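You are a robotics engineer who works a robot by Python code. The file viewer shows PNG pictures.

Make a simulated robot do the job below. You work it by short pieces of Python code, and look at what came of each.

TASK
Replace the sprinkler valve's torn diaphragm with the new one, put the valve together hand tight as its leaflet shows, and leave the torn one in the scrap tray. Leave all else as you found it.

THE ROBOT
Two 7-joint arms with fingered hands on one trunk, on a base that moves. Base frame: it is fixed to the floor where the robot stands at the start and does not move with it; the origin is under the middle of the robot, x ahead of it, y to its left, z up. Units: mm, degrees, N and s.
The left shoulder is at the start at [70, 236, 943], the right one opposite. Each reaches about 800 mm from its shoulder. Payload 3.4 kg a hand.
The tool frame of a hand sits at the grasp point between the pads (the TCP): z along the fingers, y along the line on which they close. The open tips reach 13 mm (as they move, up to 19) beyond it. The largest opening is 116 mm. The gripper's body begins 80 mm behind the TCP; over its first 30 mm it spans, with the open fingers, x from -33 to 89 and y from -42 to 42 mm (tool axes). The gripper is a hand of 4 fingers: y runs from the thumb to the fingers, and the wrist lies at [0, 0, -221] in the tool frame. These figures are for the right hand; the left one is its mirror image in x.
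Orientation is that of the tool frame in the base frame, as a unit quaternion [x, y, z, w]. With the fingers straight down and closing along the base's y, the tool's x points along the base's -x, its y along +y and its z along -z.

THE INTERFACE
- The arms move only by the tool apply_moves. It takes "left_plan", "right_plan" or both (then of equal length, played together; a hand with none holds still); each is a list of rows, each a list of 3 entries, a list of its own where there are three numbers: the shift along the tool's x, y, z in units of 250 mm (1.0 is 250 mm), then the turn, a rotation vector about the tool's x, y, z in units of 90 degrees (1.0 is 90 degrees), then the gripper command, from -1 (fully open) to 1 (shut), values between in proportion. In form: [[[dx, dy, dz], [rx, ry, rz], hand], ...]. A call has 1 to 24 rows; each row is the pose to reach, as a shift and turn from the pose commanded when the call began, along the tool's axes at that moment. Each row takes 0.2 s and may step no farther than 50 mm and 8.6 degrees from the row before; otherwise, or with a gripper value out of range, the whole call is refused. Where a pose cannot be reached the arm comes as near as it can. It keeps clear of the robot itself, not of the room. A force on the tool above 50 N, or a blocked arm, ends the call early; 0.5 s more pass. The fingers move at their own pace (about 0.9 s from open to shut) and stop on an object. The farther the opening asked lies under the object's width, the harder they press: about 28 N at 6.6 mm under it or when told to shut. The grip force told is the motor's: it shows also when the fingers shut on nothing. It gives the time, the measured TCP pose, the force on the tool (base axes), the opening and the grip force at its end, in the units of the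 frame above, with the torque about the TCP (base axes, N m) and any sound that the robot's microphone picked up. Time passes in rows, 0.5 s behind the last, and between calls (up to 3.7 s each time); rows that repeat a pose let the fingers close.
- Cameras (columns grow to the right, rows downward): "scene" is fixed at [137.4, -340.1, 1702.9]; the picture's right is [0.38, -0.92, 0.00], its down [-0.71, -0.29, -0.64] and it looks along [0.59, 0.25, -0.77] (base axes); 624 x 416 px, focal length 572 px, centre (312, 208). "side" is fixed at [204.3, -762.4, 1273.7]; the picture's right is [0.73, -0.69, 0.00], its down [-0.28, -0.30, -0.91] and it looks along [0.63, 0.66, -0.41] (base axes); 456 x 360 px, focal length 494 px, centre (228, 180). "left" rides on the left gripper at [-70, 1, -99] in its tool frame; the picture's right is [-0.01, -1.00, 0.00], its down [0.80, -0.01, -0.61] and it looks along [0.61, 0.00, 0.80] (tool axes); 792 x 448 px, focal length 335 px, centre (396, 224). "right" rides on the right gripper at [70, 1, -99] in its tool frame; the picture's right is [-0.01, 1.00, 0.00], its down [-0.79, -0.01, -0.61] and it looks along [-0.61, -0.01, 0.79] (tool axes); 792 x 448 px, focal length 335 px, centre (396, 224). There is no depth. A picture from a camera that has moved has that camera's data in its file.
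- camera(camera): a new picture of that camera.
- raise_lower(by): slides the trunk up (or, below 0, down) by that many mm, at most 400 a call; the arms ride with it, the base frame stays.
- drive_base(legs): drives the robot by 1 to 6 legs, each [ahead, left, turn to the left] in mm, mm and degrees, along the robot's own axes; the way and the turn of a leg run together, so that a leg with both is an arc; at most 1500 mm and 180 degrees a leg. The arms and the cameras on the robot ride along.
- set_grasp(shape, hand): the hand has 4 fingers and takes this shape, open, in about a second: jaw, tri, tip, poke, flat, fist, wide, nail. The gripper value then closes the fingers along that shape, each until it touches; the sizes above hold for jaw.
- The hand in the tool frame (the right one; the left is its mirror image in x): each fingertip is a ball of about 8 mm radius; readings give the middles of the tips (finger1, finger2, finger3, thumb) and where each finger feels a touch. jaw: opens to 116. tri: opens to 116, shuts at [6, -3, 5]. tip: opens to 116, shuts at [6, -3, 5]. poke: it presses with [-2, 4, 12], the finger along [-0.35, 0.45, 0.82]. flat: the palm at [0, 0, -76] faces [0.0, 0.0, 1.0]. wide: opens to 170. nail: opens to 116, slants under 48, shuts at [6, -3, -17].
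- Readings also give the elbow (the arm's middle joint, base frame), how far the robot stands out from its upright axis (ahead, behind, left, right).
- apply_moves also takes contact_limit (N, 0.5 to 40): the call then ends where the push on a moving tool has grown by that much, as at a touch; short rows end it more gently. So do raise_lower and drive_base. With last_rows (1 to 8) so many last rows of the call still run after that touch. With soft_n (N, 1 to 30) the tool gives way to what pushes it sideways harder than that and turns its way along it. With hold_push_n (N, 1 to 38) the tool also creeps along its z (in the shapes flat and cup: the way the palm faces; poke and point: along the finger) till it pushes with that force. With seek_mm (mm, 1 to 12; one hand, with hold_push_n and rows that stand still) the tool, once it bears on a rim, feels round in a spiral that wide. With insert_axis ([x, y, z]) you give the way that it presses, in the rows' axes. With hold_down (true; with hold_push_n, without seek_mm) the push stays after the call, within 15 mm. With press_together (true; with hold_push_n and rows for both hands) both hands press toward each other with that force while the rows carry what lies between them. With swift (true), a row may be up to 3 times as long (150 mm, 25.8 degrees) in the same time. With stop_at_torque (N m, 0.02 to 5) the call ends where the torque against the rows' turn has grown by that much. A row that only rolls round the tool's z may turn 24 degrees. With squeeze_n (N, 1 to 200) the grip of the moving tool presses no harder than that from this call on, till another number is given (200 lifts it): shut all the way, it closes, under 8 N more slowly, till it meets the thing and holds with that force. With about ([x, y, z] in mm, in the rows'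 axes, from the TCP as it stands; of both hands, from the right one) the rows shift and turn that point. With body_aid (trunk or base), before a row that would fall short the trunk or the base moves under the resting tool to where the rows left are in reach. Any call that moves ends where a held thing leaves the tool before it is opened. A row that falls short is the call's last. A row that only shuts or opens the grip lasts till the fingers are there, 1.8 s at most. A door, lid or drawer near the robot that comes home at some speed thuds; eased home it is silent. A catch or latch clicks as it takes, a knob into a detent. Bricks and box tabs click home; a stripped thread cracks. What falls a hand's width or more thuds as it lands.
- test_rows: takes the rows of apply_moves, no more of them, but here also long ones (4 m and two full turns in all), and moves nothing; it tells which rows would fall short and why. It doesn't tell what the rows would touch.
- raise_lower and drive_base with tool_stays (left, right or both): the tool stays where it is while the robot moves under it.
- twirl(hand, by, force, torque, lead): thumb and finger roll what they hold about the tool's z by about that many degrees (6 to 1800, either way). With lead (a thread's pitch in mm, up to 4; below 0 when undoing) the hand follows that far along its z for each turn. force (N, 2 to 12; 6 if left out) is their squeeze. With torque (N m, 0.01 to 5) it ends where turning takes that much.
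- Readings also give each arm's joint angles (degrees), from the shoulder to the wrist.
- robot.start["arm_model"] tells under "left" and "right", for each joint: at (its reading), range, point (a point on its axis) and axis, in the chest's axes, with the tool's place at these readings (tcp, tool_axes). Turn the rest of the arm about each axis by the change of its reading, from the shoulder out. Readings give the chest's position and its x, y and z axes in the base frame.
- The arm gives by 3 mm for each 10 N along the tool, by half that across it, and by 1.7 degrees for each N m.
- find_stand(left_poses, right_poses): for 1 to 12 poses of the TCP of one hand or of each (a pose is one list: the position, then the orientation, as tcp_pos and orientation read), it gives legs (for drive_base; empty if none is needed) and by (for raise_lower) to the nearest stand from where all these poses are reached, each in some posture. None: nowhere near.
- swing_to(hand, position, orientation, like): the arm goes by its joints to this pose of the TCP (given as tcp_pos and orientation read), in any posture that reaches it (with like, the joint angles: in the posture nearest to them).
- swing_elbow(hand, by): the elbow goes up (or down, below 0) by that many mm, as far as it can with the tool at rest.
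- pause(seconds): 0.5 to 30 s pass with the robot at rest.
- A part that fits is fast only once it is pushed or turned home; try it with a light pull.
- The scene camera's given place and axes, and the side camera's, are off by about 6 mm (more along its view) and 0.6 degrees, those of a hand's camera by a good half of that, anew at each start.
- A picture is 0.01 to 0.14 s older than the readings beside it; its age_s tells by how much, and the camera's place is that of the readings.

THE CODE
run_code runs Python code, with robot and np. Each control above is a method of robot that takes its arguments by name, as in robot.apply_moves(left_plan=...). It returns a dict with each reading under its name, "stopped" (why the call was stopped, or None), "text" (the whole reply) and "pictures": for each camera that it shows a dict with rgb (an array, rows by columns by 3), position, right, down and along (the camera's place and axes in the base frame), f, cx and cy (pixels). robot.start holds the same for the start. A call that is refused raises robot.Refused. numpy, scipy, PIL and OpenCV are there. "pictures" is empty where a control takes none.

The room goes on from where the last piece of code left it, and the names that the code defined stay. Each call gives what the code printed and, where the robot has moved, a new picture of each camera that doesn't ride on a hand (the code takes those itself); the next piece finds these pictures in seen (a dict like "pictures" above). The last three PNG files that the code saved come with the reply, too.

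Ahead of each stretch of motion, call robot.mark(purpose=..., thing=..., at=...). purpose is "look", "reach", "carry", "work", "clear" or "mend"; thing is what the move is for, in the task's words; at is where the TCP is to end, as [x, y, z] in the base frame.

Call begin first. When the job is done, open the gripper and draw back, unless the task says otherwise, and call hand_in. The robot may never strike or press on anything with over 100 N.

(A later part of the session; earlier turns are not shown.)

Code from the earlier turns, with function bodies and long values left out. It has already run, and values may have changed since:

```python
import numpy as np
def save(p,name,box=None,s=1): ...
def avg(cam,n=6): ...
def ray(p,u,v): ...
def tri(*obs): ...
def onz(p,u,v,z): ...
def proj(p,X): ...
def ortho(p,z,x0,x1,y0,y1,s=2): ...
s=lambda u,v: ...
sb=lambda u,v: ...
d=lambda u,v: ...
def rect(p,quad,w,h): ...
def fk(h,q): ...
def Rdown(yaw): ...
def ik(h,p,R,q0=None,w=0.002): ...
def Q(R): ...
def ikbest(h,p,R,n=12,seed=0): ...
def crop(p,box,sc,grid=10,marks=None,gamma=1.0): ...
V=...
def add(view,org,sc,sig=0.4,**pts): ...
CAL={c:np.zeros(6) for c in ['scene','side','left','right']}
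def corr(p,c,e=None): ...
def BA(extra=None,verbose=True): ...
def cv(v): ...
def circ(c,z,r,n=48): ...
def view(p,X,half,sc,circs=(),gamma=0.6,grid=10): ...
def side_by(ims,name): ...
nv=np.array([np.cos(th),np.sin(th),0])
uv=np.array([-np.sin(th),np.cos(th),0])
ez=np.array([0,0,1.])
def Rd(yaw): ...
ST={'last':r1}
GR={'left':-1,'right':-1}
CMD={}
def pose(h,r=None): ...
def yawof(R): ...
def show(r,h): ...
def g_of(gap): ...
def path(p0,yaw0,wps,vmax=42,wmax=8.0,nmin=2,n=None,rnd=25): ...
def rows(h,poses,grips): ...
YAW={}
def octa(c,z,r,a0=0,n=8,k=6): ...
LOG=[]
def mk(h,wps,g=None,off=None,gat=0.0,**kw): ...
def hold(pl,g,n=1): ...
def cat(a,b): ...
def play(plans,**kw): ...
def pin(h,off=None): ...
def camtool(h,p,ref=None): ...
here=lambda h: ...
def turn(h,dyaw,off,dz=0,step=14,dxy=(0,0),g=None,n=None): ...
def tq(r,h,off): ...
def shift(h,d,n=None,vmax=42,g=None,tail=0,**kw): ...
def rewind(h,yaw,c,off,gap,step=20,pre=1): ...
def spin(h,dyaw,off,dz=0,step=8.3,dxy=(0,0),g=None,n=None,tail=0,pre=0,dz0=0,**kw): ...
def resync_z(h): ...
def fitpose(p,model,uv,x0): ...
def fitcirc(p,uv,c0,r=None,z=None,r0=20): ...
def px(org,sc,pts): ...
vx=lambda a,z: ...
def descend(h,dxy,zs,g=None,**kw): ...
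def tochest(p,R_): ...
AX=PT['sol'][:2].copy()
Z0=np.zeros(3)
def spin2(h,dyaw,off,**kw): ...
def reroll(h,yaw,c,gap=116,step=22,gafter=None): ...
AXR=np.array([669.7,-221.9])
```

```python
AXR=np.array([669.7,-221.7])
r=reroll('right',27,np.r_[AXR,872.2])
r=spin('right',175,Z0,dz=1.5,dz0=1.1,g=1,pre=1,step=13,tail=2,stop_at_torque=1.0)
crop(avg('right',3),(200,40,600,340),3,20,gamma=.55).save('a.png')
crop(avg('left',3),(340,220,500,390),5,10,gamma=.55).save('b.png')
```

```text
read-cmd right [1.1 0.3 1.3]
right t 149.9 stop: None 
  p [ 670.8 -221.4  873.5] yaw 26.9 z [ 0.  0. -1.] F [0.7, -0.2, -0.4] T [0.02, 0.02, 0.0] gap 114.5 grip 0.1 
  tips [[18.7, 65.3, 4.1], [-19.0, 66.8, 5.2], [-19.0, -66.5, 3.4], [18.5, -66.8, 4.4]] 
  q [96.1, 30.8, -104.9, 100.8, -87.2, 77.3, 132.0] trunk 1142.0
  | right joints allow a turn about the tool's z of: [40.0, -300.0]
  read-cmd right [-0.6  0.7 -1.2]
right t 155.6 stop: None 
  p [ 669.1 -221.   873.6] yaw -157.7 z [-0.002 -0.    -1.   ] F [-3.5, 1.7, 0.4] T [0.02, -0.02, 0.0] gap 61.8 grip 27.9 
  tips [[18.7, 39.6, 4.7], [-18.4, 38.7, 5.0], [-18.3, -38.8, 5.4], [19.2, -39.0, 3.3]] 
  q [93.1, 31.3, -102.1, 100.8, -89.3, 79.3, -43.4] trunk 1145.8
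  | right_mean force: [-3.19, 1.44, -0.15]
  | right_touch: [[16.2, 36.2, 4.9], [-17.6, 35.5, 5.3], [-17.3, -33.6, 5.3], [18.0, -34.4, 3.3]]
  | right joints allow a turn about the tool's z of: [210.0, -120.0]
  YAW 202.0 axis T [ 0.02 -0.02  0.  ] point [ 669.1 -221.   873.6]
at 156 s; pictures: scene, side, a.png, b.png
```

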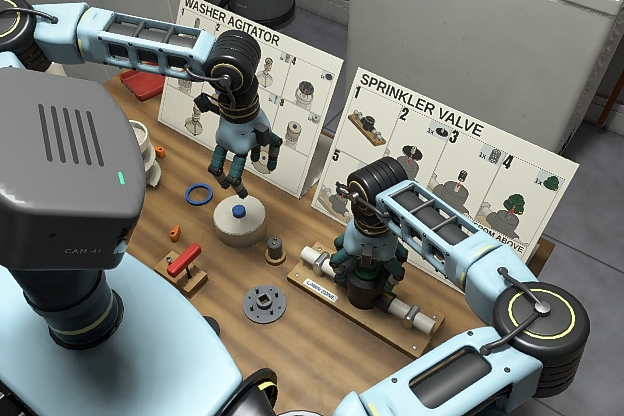

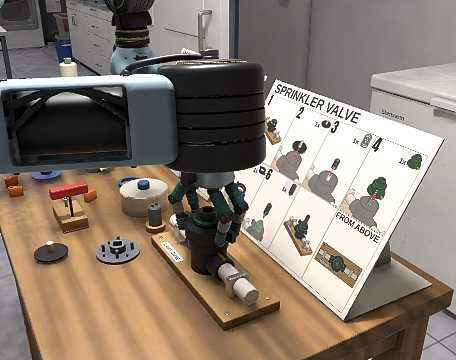

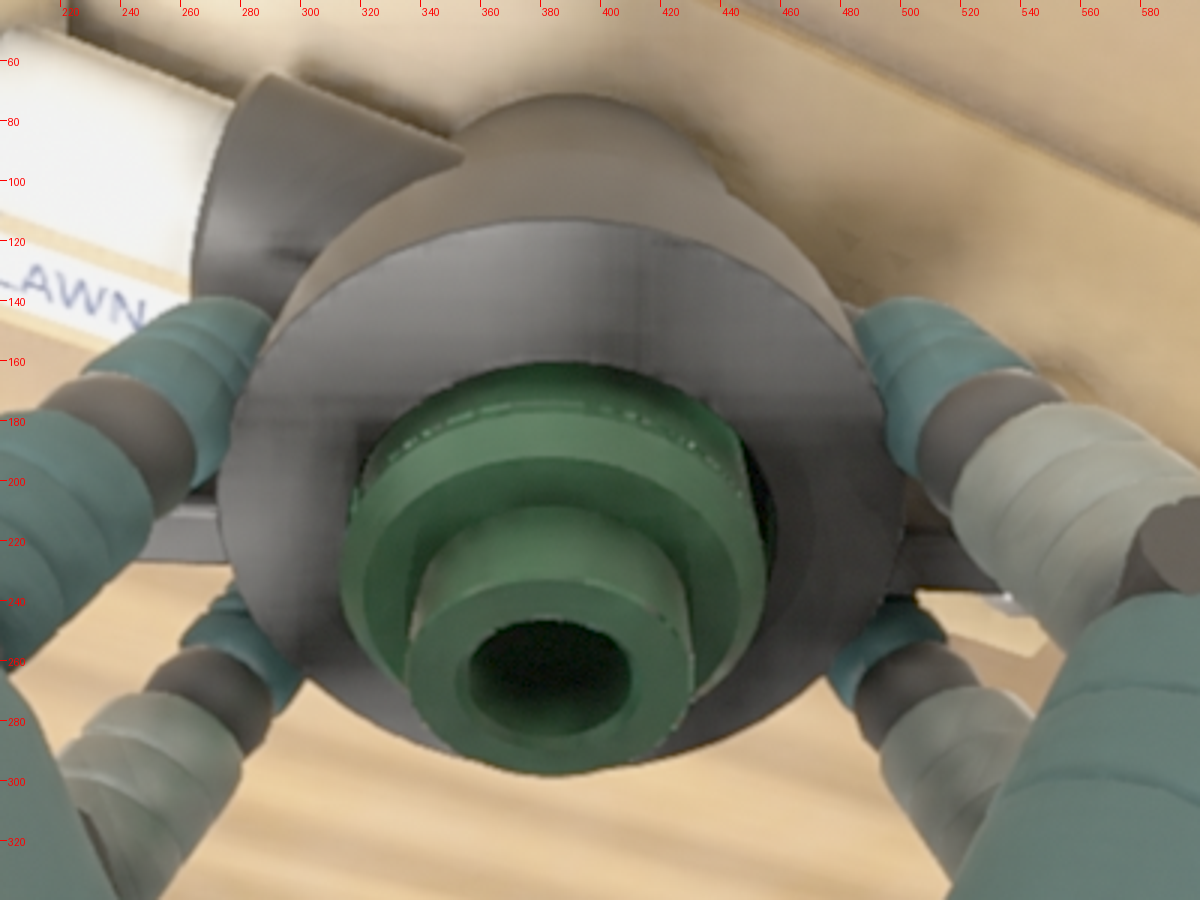

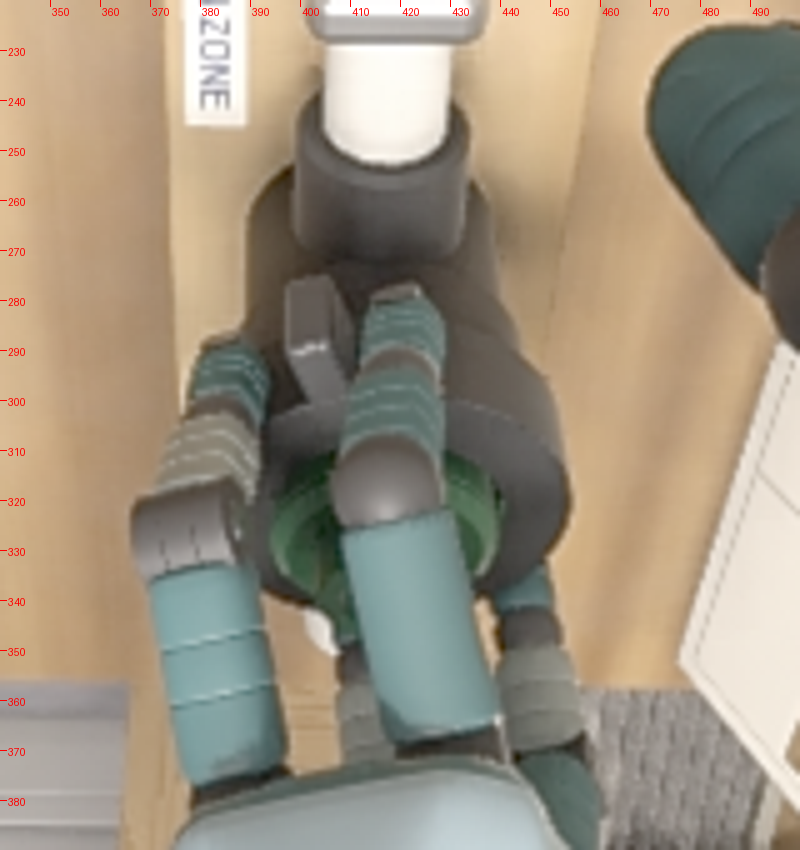

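```python
def TB(n,u,z): return nv*n+uv*u+ez*z
RINGP=TB(555,-200,794.5)
robot.mark(purpose="carry",thing="the ring nut to the table",at=list(RINGP))
RING_OFF=(CMD['right'][0].copy(),YAW['right'])
r=descend('right',(-1.2,0.5),[-0.5,-2,-5,-9,-14,-20,-27,-35,-44,-52,-56],contact_limit=6)
R4=avg('right',3);crop(R4,(200,20,600,340),3,20,gamma=.55).save('a.png')
L13=avg('left',4);crop(L13,(340,240,500,400),6,10,gamma=.55).save('b.png')
view(corr(avg('side',4),CAL['side']),np.r_[AX,880],(45,45),9).save('c.png')
```

```text
read-cmd right [-0.2 -0.6  1.2]
right t 158.9 stop: None 
  p [ 668.3 -221.8  932. ] yaw -157.9 z [-0.004 -0.002 -1.   ] F [-0.3, 0.0, -1.2] T [-0.02, 0.01, 0.01] gap 61.8 grip 28.0 
  tips [[18.7, 39.6, 4.7], [-18.4, 38.7, 5.0], [-18.8, -38.4, 5.1], [19.2, -39.0, 3.3]] 
  q [98.0, 32.0, -97.8, 101.8, -84.2, 85.2, -43.2] trunk 1146.5
  | right_touch: [[17.0, 36.8, 5.1], [-17.0, 35.2, 5.0], [-16.9, -34.2, 4.5], [18.2, -35.4, 3.4]]
  | right joints allow a turn about the tool's z of: [220.0, -120.0]
at 159 s; pictures: scene, side, a.png, b.png, c.png
```

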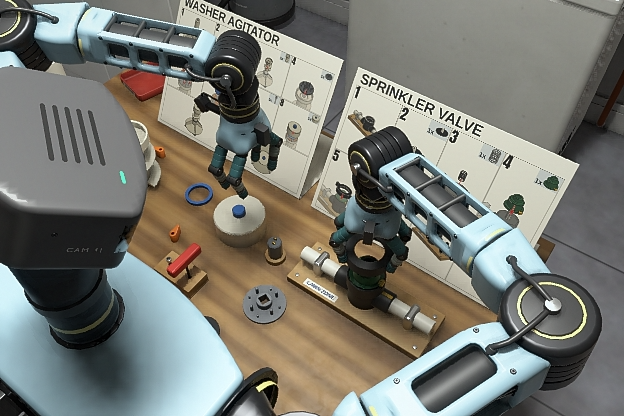

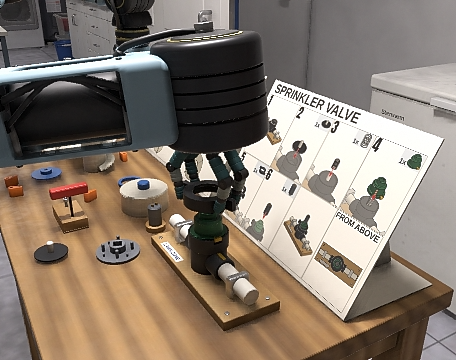

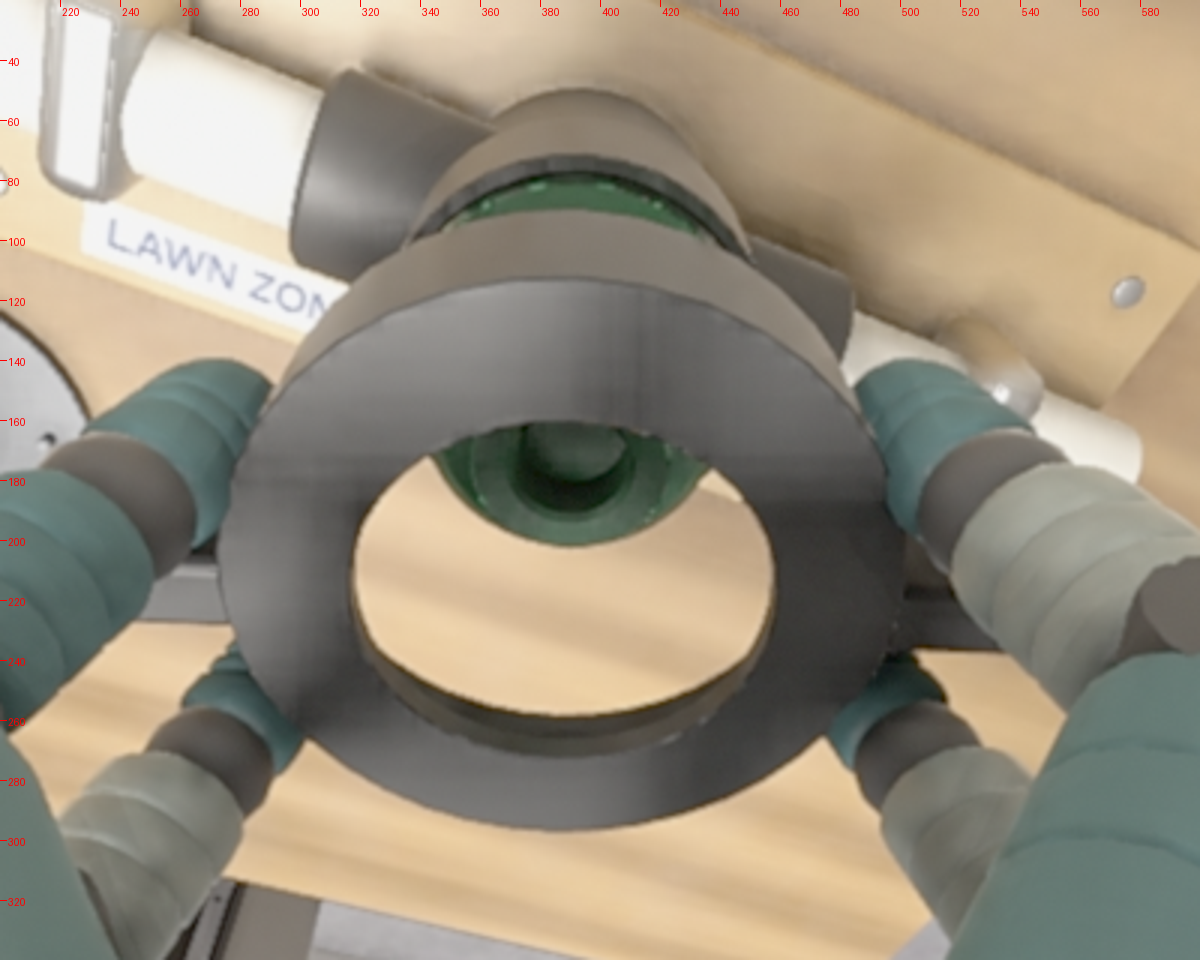

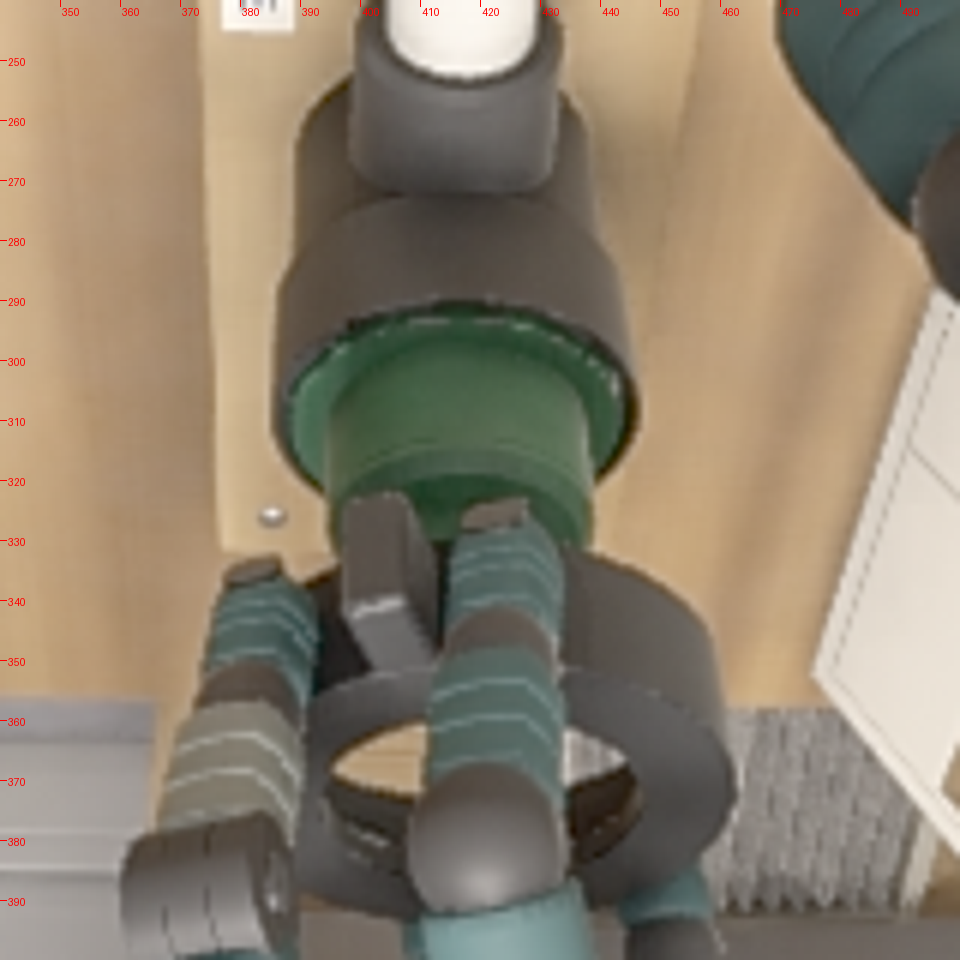

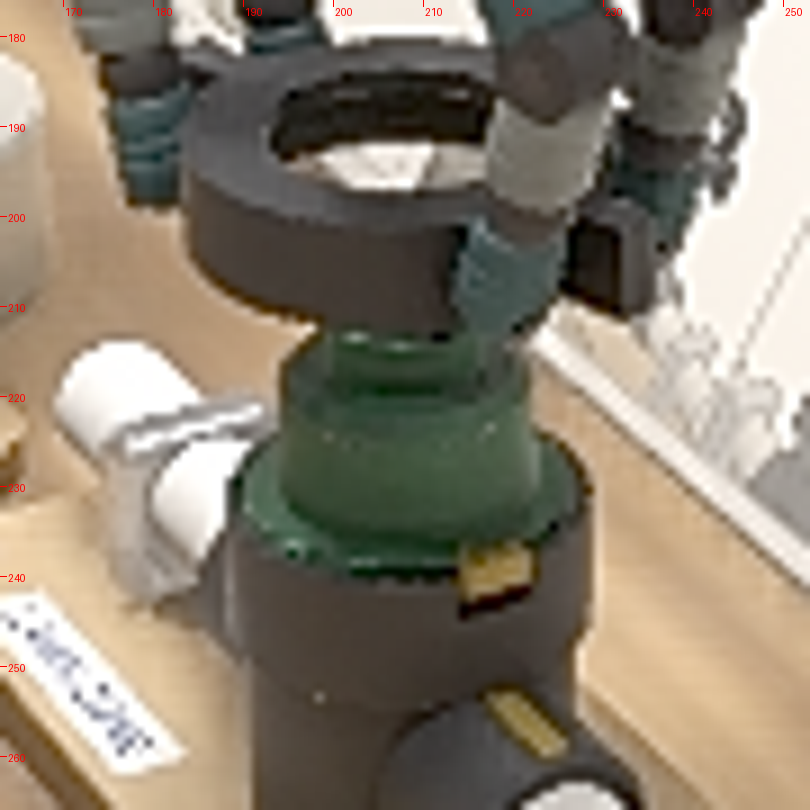

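```python
RING_HOVER=CMD['right'][0].copy()
D13=corr(avg('side',8),CAL['side'])
pl=mk('right',[(np.r_[RINGP[:2],925],202),(np.r_[RINGP[:2],806],202)],vmax=36,rnd=60)
print(robot.test_rows(right_plan=rows('right',pl[0],pl[1]))['text'])
r=play({'right':pl});show(r,'right')
r=descend('right',(0,0),[3,5.5,7.5,9,10,11,12,13,14,15],contact_limit=2.5)
crop(avg('right',3),(200,20,600,340),3,20,gamma=.55).save('a.png')
view(corr(avg('side',4),CAL['side']),RINGP,(55,45),8).save('c.png')
```

```text
every row is in reach
right fingertips at the last pose, as now bent (base frame): [[517.0, -362.0, 801.0], [479.0, -366.0, 801.0], [468.0, -290.0, 801.0], [507.0, -283.0, 802.0]]
  read-cmd right [-0.1  0.4 -0.3]
right t 161.9 stop: None 
  p [ 492.3 -324.5  805.7] yaw -157.9 z [-0.004 -0.    -1.   ] F [0.7, 0.4, -0.1] T [-0.03, -0.02, -0.03] gap 61.2 grip 27.9 
  tips [[18.7, 39.6, 4.7], [-18.4, 38.7, 5.0], [-19.0, -38.5, 3.9], [18.7, -39.1, 4.3]] 
  q [89.9, 71.8, -116.4, 138.4, -110.6, 72.9, -42.5] trunk 1140.5
  | right_touch: [[17.2, 36.4, 4.9], [-17.2, 35.5, 4.9], [-17.5, -34.1, 4.9], [17.1, -34.7, 4.3]]
  | right joints allow a turn about the tool's z of: [210.0, -130.0]
right t 164.6 stop: stopped in row 10 (right hand): the force on the tool changed by as much as was asked; the commanded pose now lies on the row's line, as far along as the tool got 
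  p [ 492.6 -325.8  794. ] yaw -157.9 z [-0.004 -0.002 -1.   ] F [0.2, 0.4, -1.0] T [0.01, 0.0, -0.04] gap 61.2 grip 27.7 
  tips [[18.7, 39.6, 4.7], [-18.4, 38.7, 5.0], [-19.0, -38.5, 3.9], [18.7, -39.1, 4.3]] 
  q [88.0, 70.7, -117.1, 137.0, -112.6, 71.3, -42.0] trunk 1140.4
  | right_touch: [[16.8, 35.8, 5.1], [-17.4, 34.5, 5.0], [-17.0, -34.1, 3.9], [17.0, -35.1, 3.6]]
  | right joints allow a turn about the tool's z of: [210.0, -130.0]
  | stopped in row 10 (right hand): the force on the tool changed by as much as was asked; the commanded pose now lies on the row's line, as far along as the tool got
at 165 s; pictures: scene, side, a.png, c.png
```

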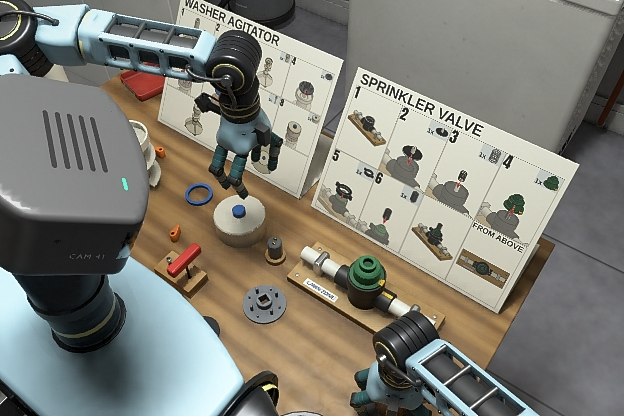

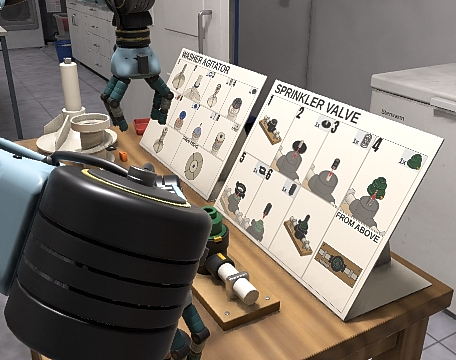

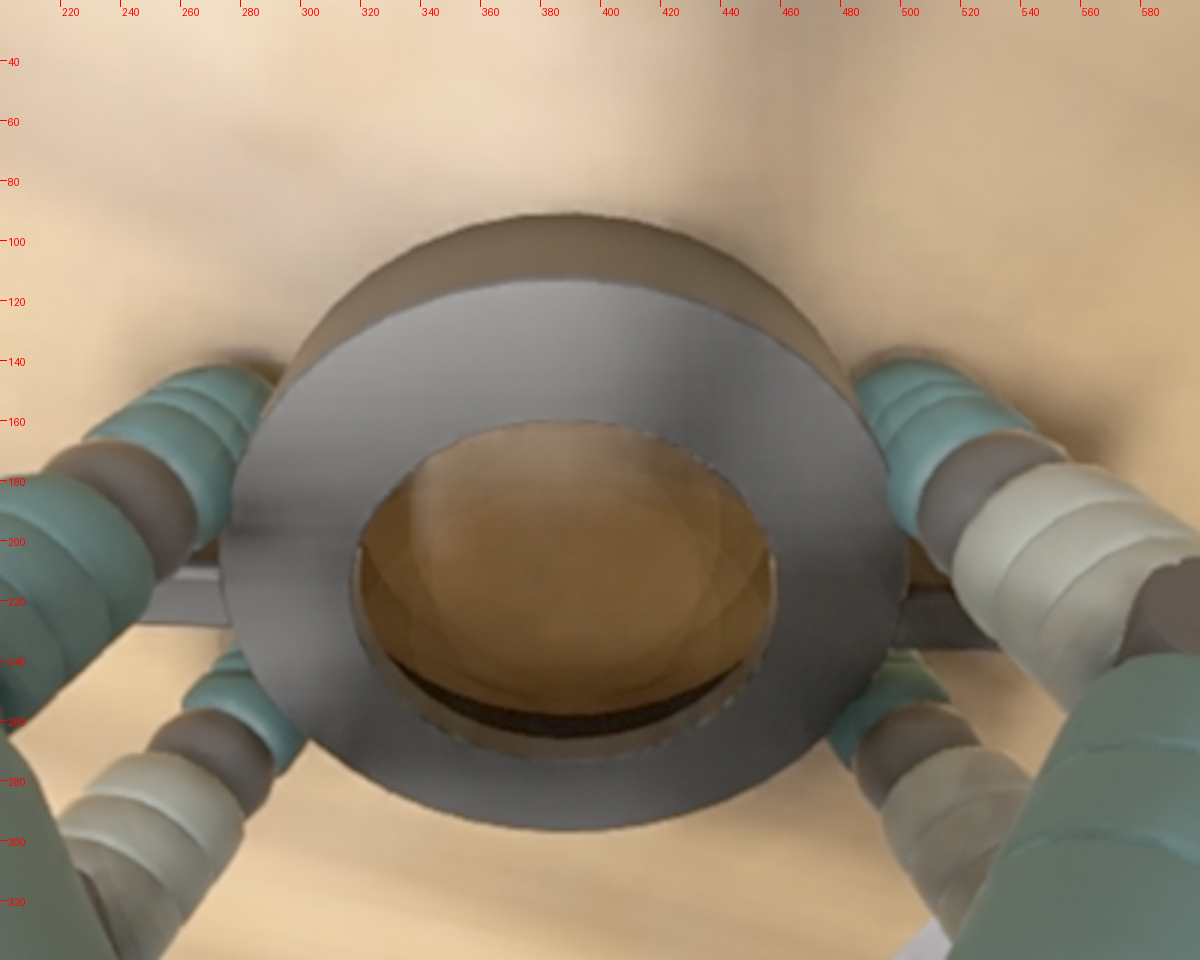

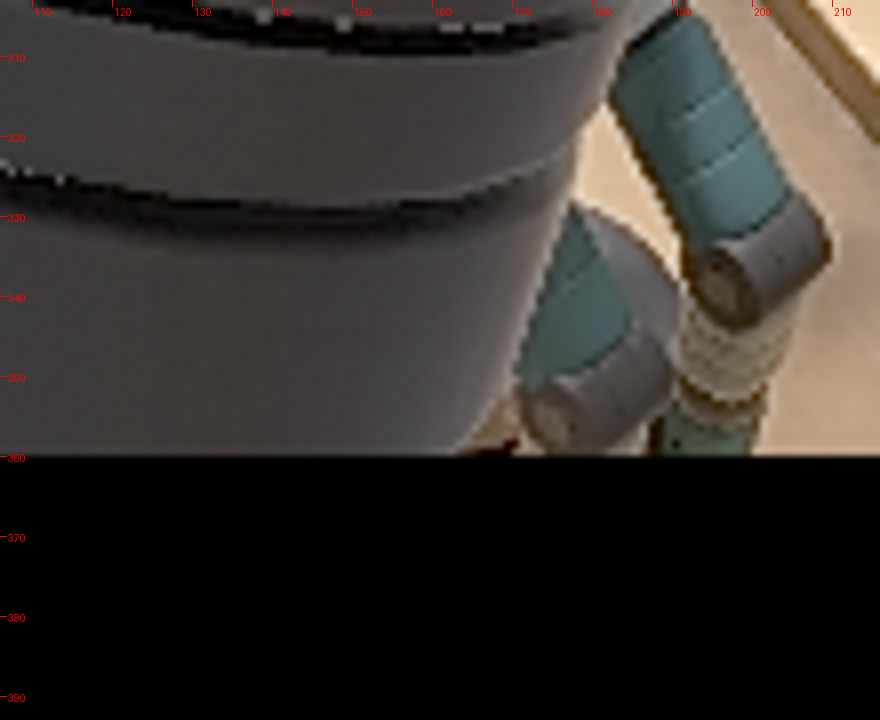

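```python
def play(plans,**kw):
    q7={h:ST['last'][h+'_joint angles'][6] for h in plans};st={h:((CMD.get(h) or pose(h))[0],YAW.get(h)) for h in plans}
    r=robot.apply_moves(**{h+'_plan':rows(h,v[0],v[1]) for h,v in plans.items()},**kw)
    ST['last']=r
    for h,(ps,gs,ys) in plans.items():
        if r['stopped']:
            pm,Rm=pose(h);y=yawof(Rm);ref=YAW.get(h,y)+(r[h+'_joint angles'][6]-q7[h])*(1 if h=='left' else -1)
            y=y+360*round((ref-y)/360)
            K=np.array([np.r_[st[h][0],st[h][1]]]+[np.r_[p,yy] for (p,_),yy in zip(ps,ys)])
            D=np.concatenate([np.linspace(K[i],K[i+1],40) for i in range(len(K)-1)])
            k=np.argmin(np.linalg.norm(D-np.r_[pm,y],axis=1))
            CMD[h]=(D[k,:3],Rd(D[k,3]));YAW[h]=D[k,3];print('  cmd now',D[k].round(1))
        else:
            CMD[h]=ps[-1];YAW[h]=ys[-1]
            e=pose(h)[0]-ps[-1][0];LOG.append((h,e,np.array(r[h+'_ft_force'])));print('  read-cmd',h,e.round(1))
        GR[h]=gs[-1]
    return r
RINGP[2]=793.6;CMD['right']=(RINGP.copy(),Rd(202));YAW['right']=202
robot.mark(purpose="clear",thing="the ring nut",at=list(RINGP+ez*50))
g=g_of(84)
pl=cat(([CMD['right']],[g],[202]),mk('right',[(RINGP+ez*45,202)],g=g,vmax=25,n=3))
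# one flowing call: let go, rise, travel
pl=cat(([CMD['right']],[g],[202]),mk('right',[(RINGP+ez*60,202),(np.r_[AXR,945]-60*nv-40*uv,120),(np.r_[AXR,930],90)],g=g,rnd=30,vmax=40,wmax=8.2))
pl=(pl[0],[g if i<7 else g_of(64) for i in range(len(pl[1]))],pl[2]);print(len(pl[0]))
robot.mark(purpose="reach",thing="the valve's bonnet",at=[670,-222,883.5])
r=play({'right':pl});show(r,'right')
R5=avg('right',4);V['R5']=(R5,'right')
cs=[circ(AX,901,14.3),circ(AX,887,24),circ(AX,865,33.5),circ(AX,866,30)]
crop(cv('R5'),(260,0,520,260),5,10,np.concatenate([proj(cv('R5'),c) for c in cs]),gamma=.55).save('a.png')
```

```text
18
  read-cmd right [ 0.2 -1.1 -1.6]
right t 169.3 stop: None 
  p [ 669.9 -222.8  928.4] yaw 90.1 z [-0.004 -0.001 -1.   ] F [0.1, 0.1, -0.5] T [-0.02, -0.02, 0.02] gap 63.4 grip 0.1 
  tips [[19.1, 39.5, 3.8], [-18.7, 39.6, 4.0], [-19.6, -39.8, 3.4], [19.0, -39.2, 5.4]] 
  q [99.1, 32.1, -98.9, 101.6, -83.2, 84.6, 68.2] trunk 1142.9
  | right joints allow a turn about the tool's z of: [100.0, -240.0]
at 169 s; pictures: scene, side, a.png
```

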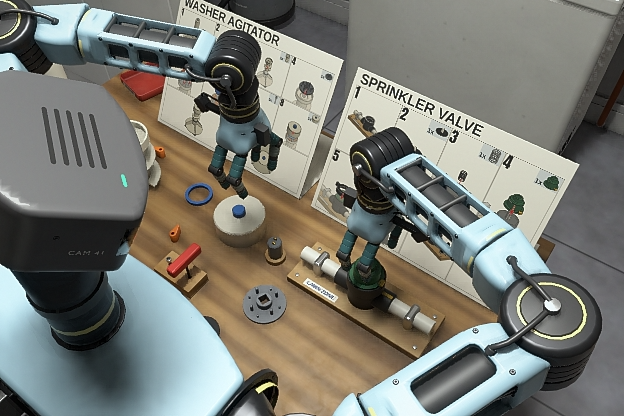

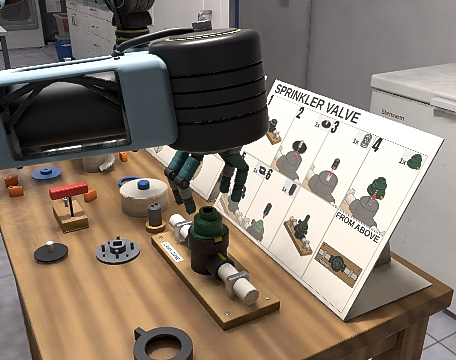

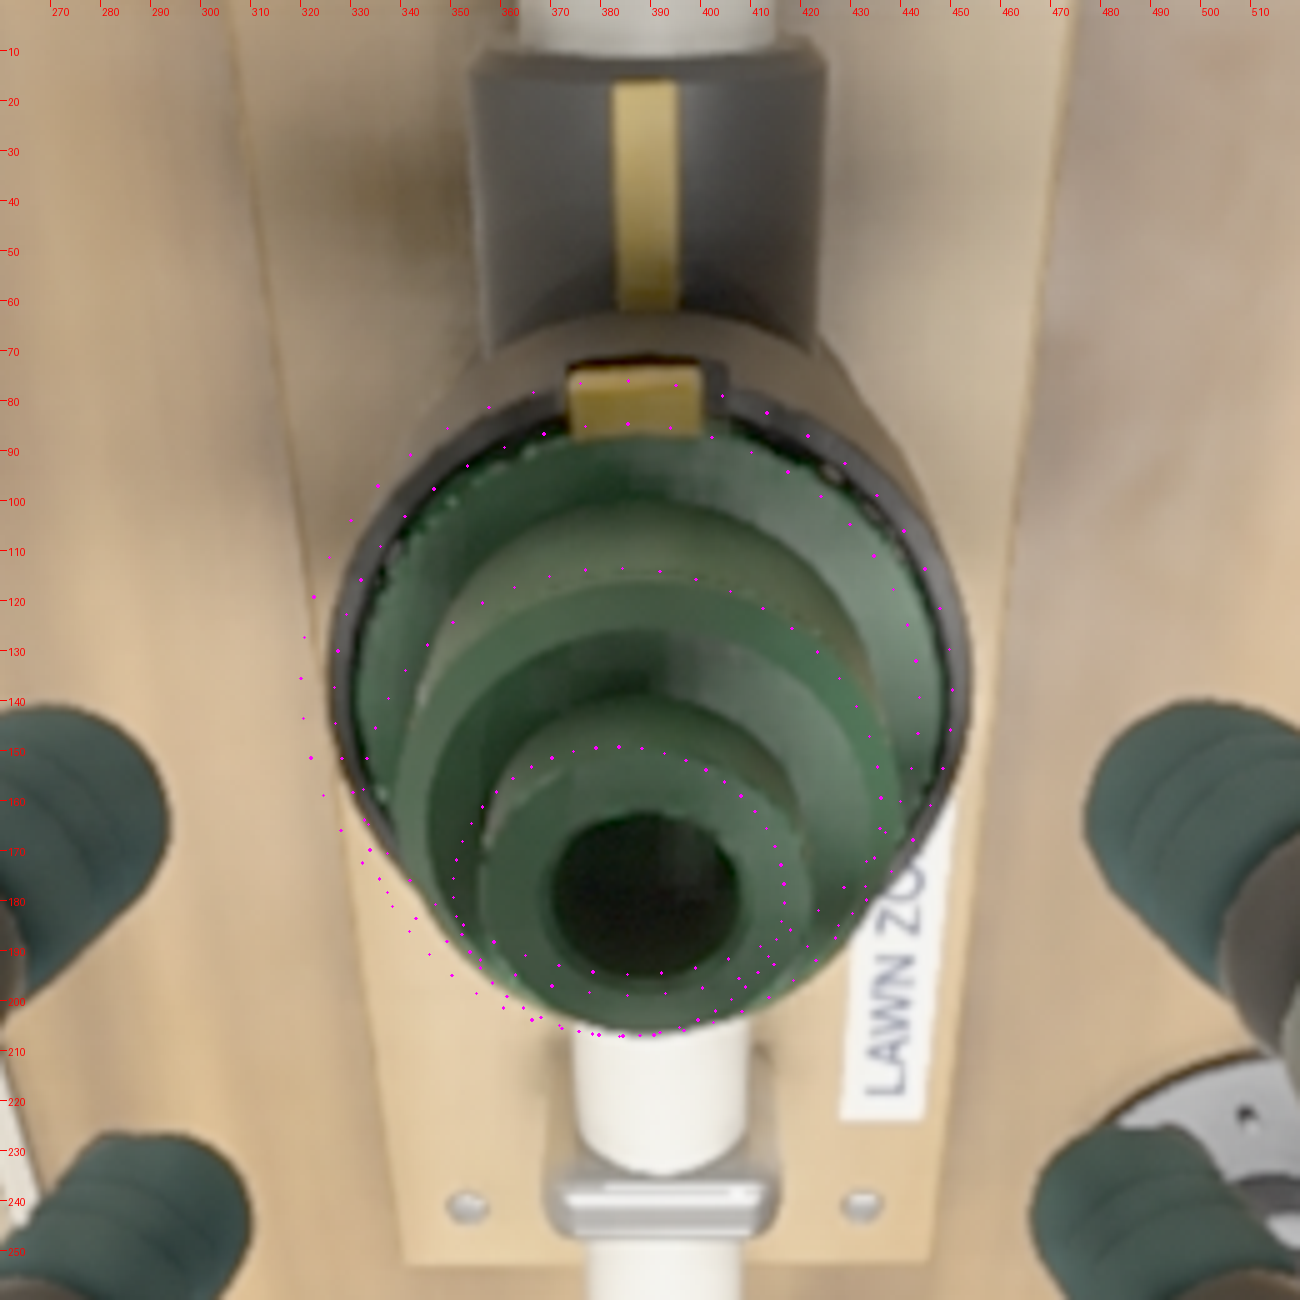

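```python
pl=mk('right',[(np.r_[AXR,883.5],90)],vmax=16)
pl=hold(pl,1,2)
r=play({'right':pl});show(r,'right')
BON_SEAT=CMD['right'][0].copy()
R6=avg('right',4);V['R6']=(R6,'right');crop(R6,(240,20,540,320),4,10,gamma=.55).save('a.png')
```

```text
read-cmd right [-0.9  0.3 -2.3]
right t 173.3 stop: None 
  p [ 668.8 -221.4  881.2] yaw 90.1 z [ 0.001 -0.002 -1.   ] F [0.3, -0.3, 0.5] T [0.0, 0.01, 0.03] gap 28.3 grip 23.8 
  tips [[19.7, 19.2, 3.9], [-18.5, 21.6, 3.5], [-18.8, -20.9, 3.5], [19.5, -17.8, 3.0]] 
  q [95.7, 31.3, -103.1, 101.3, -87.3, 79.1, 68.8] trunk 1143.1
  | right_mean force: [0.09, -0.17, -0.07]
  | right_touch: [[16.4, 15.8, 4.1], [-16.3, 16.8, 4.4], [-16.2, -17.2, 4.0], [15.6, -16.5, 3.6]]
  | right joints allow a turn about the tool's z of: [100.0, -240.0]
at 173 s; pictures: scene, side, a.png
```

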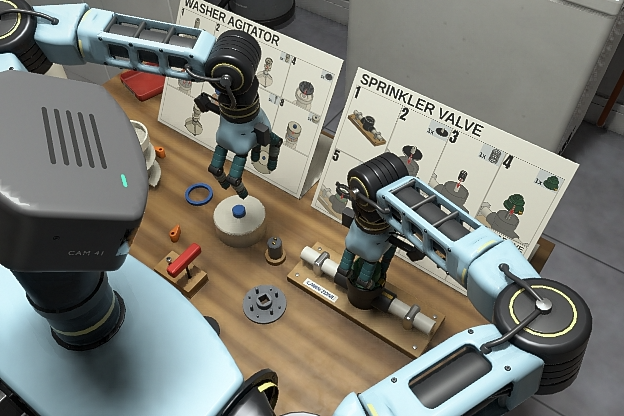

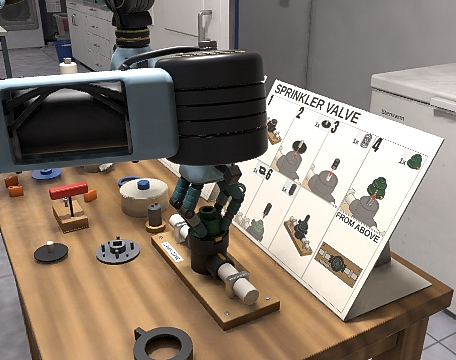

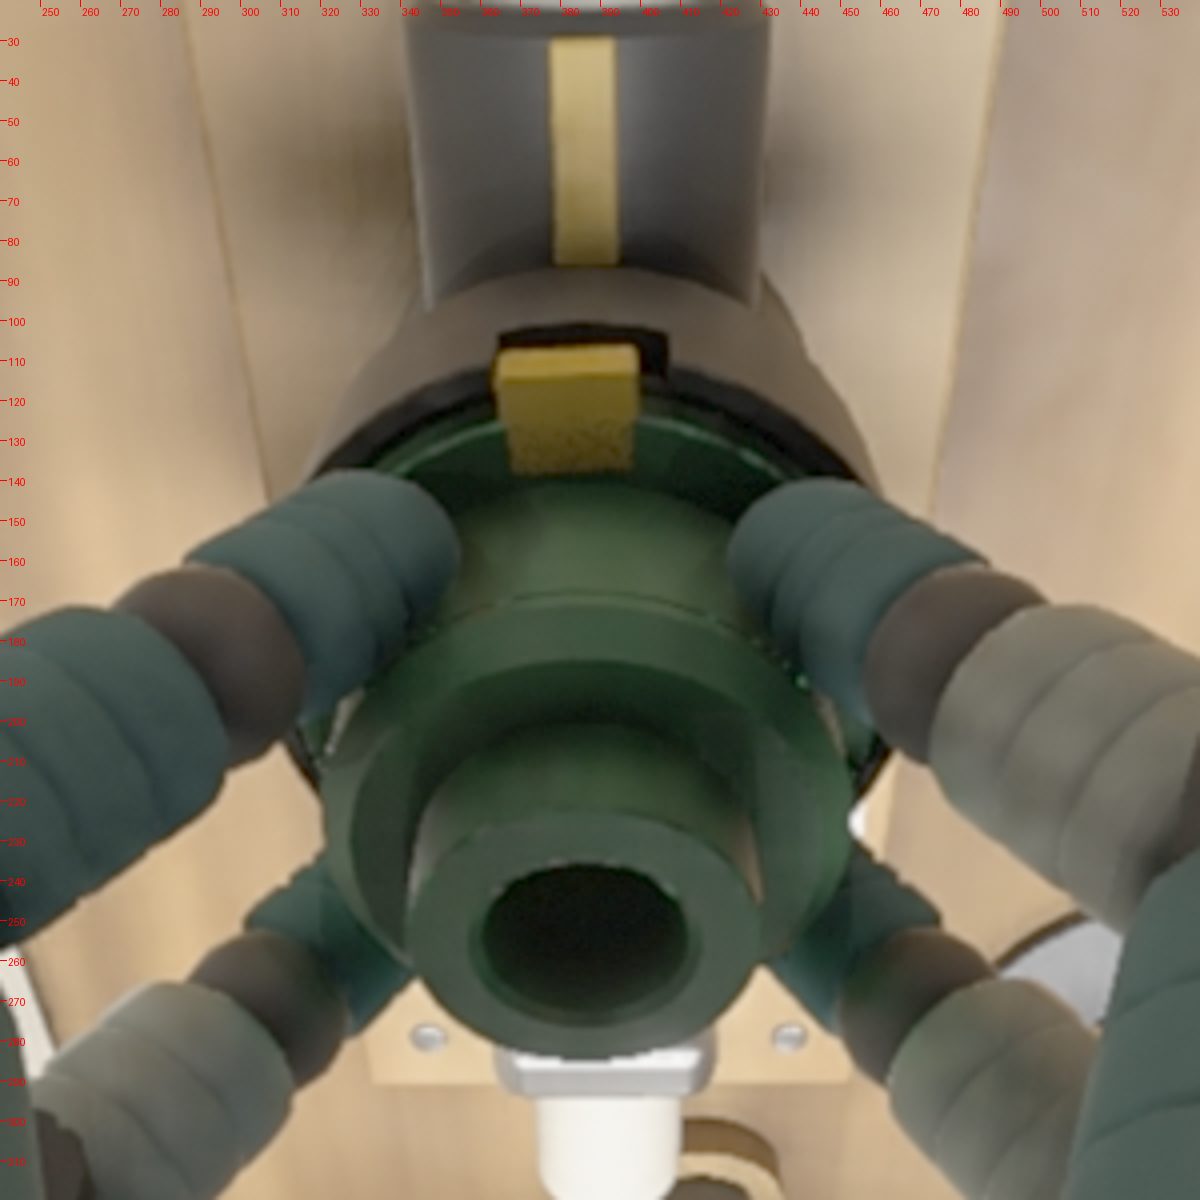

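```python
def adj(h,d): 
    CMD[h]=(CMD[h][0]+np.array(d,float),CMD[h][1])
adj('right',(0,0,-1.5));BON_SEAT=CMD['right'][0].copy();RINGP[2]-=1.5
BONP=TB(572,-75,803)
robot.mark(purpose="carry",thing="the bonnet to the table",at=list(BONP))
r=descend('right',(0,0),[-1,-3,-6,-11,-17,-24,-32,-41,-49,-55,-58],contact_limit=6)
R7=avg('right',4);V['R7']=(R7,'right');crop(R7,(240,20,540,320),4,10,gamma=.55).save('a.png')
L14=avg('left',4);crop(L14,(340,240,500,400),6,10,gamma=.55).save('b.png')
D14=corr(avg('side',4),CAL['side']);view(D14,np.r_[AX,890],(35,40),11).save('c.png')
```

```text
read-cmd right [ 0.  -1.   0.9]
right t 176.7 stop: None 
  p [ 669.7 -222.7  940.9] yaw 90.1 z [ 0.001 -0.002 -1.   ] F [0.2, 0.1, -0.3] T [0.02, 0.02, 0.02] gap 28.3 grip 27.8 
  tips [[19.7, 19.2, 3.9], [-18.5, 20.6, 4.4], [-18.8, -20.9, 3.5], [19.5, -17.8, 3.0]] 
  q [100.6, 32.2, -98.6, 101.7, -81.9, 85.4, 68.1] trunk 1143.1
  | right_touch: [[16.5, 15.7, 3.6], [-16.0, 17.2, 4.2], [-16.0, -16.6, 3.4], [15.5, -15.4, 2.9]]
  | right joints allow a turn about the tool's z of: [100.0, -240.0]
at 177 s; pictures: scene, side, a.png, b.png, c.png
```

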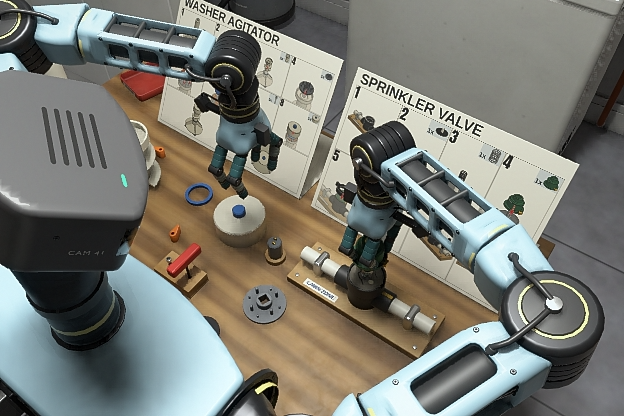

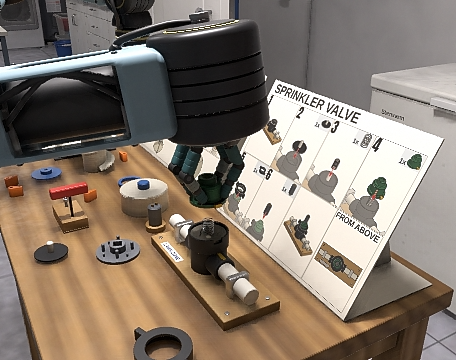

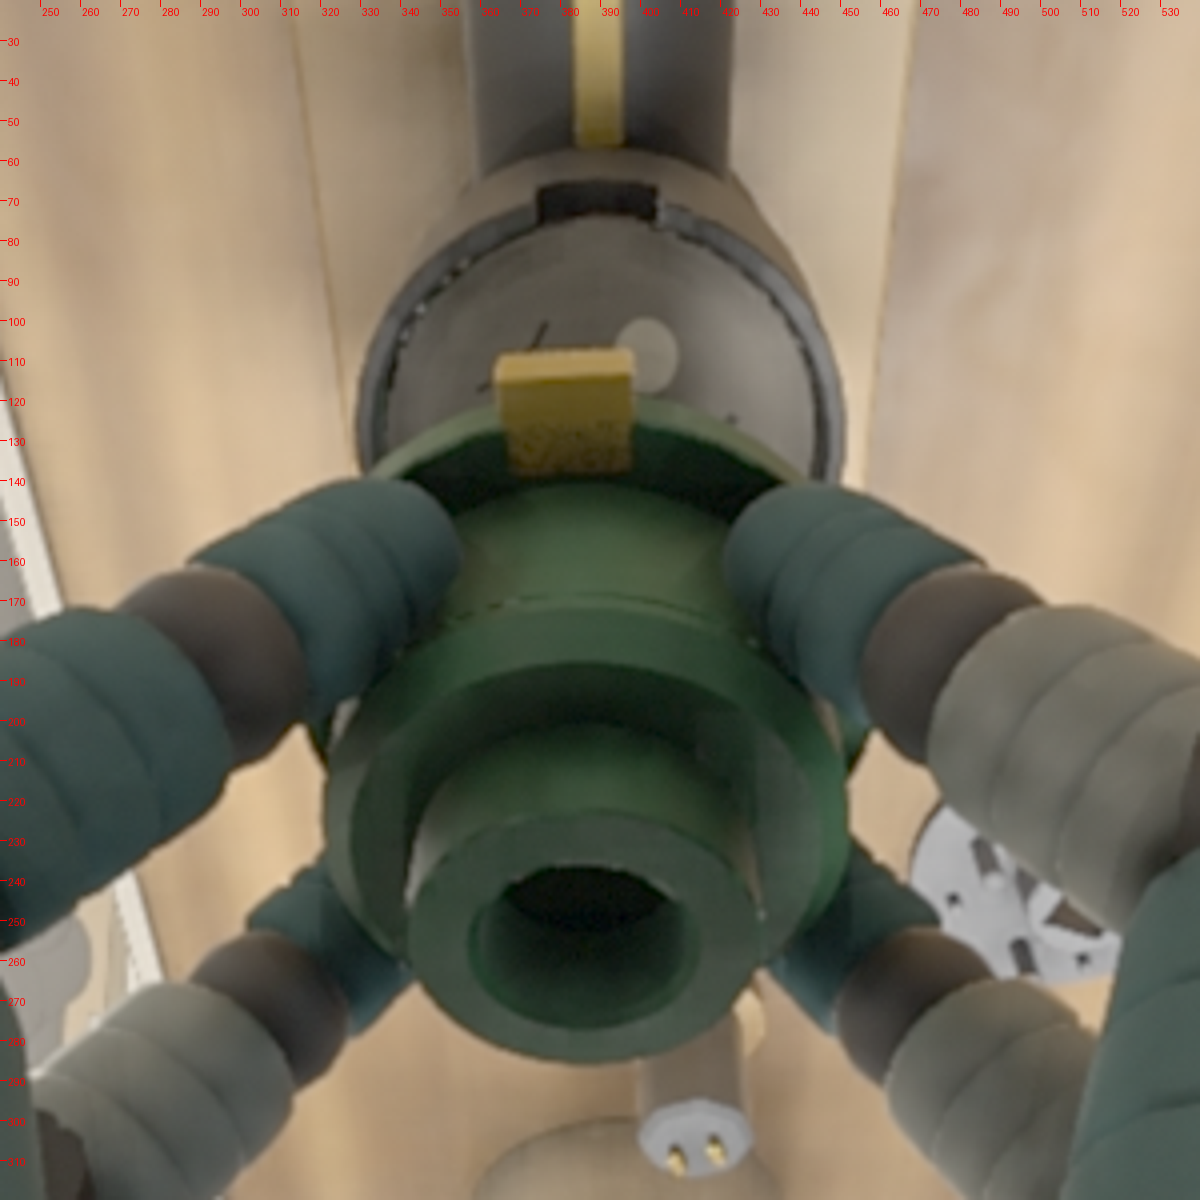

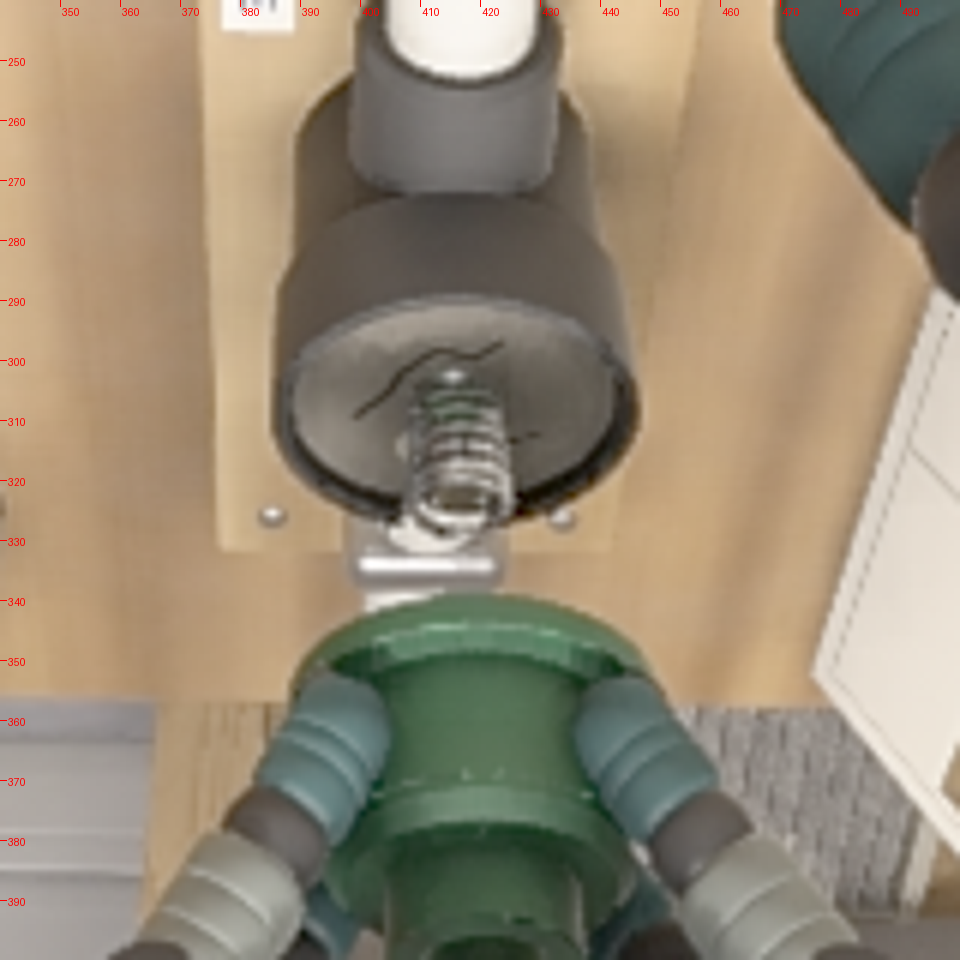

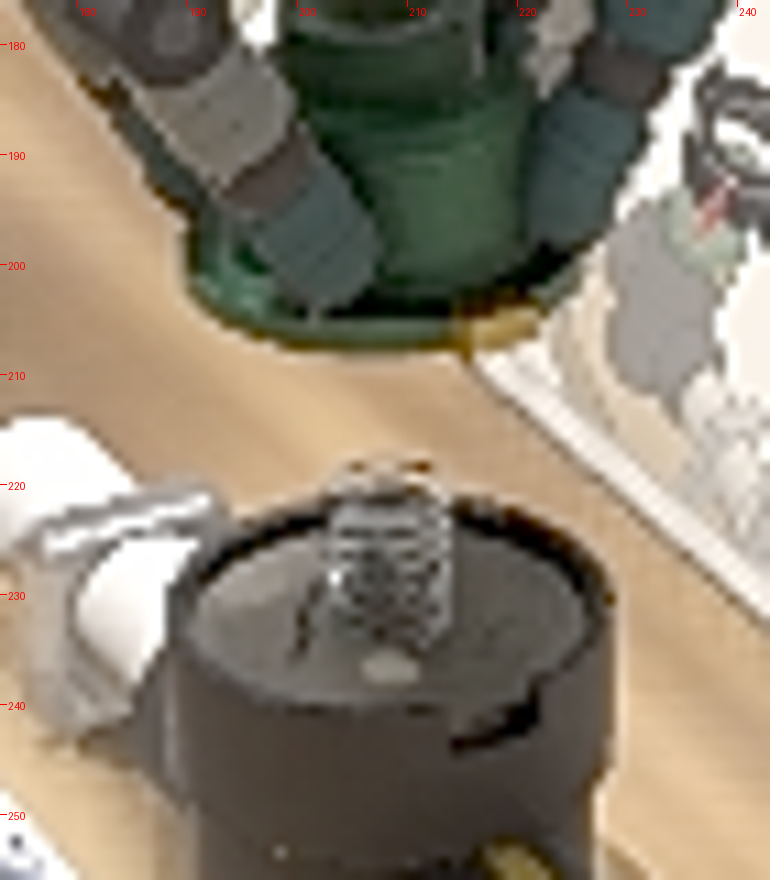

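```python
BON_HOVER=CMD['right'][0].copy()
pl=mk('right',[(np.r_[BONP[:2],930],90),(np.r_[BONP[:2],810],90)],vmax=36,rnd=50)
r=play({'right':pl});show(r,'right')
r=descend('right',(0,0),[3,5.5,7.5,9,10,11,12,13,14,15,16],contact_limit=2.5)
crop(avg('right',3),(240,20,540,320),3,20,gamma=.55).save('a.png')
L15=avg('left',6);V['L15']=(L15,'left');S15=corr(avg('scene',6),CAL['scene']);D15=corr(avg('side',6),CAL['side'])
cs=[circ(AX,865,33.5),circ(AX,861,30),circ(AX,861,9),circ(AX,884,9)]
side_by([view(cv('L15'),np.r_[AX,870],(36,30),11,cs),view(S15,np.r_[AX,870],(26,26),13,cs)],'b.png')
side_by([view(cv('L15'),np.r_[AX,870],(36,30),11),view(S15,np.r_[AX,870],(26,26),13)],'c.png')
```

```text
read-cmd right [-0.3 -0.4  0.8]
right t 179.2 stop: None 
  p [ 538.  -207.8  810.8] yaw 90.1 z [ 0.001 -0.002 -1.   ] F [-0.1, -0.6, -0.6] T [0.01, 0.01, 0.0] gap 27.8 grip 28.0 
  tips [[19.7, 19.2, 3.9], [-19.2, 22.2, 3.6], [-18.8, -20.9, 3.5], [19.5, -17.8, 3.0]] 
  q [90.2, 39.9, -112.9, 128.6, -104.6, 72.4, 90.6] trunk 1142.8
  | right_touch: [[16.7, 15.7, 3.0], [-15.9, 16.7, 3.7], [-16.5, -16.9, 3.8], [15.8, -14.6, 3.4]]
  | right joints allow a turn about the tool's z of: [80.0, -260.0]
  cmd now [ 538.3 -207.4  800.6   90. ]
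right t 181.3 stop: stopped in row 8 (right hand): the force on the tool changed by as much as was asked; the commanded pose now lies on the row's line, as far along as the tool got 
  p [ 538.4 -207.2  800.6] yaw 90.1 z [ 0.001 -0.002 -1.   ] F [0.2, 0.4, -0.8] T [-0.01, 0.04, 0.0] gap 27.6 grip 27.5 
  tips [[19.7, 19.2, 3.9], [-19.2, 22.2, 3.6], [-18.8, -20.9, 3.5], [18.8, -17.3, 3.0]] 
  q [88.8, 39.4, -113.6, 127.4, -106.3, 71.4, 90.6] trunk 1142.8
  | right_touch: [[15.7, 16.3, 4.0], [-17.3, 18.1, 3.9], [-16.2, -16.4, 4.3], [16.5, -16.5, 2.5]]
  | right joints allow a turn about the tool's z of: [80.0, -260.0]
  | stopped in row 8 (right hand): the force on the tool changed by as much as was asked; the commanded pose now lies on the row's line, as far along as the tool got
at 181 s; pictures: scene, side, a.png, b.png, c.png
```

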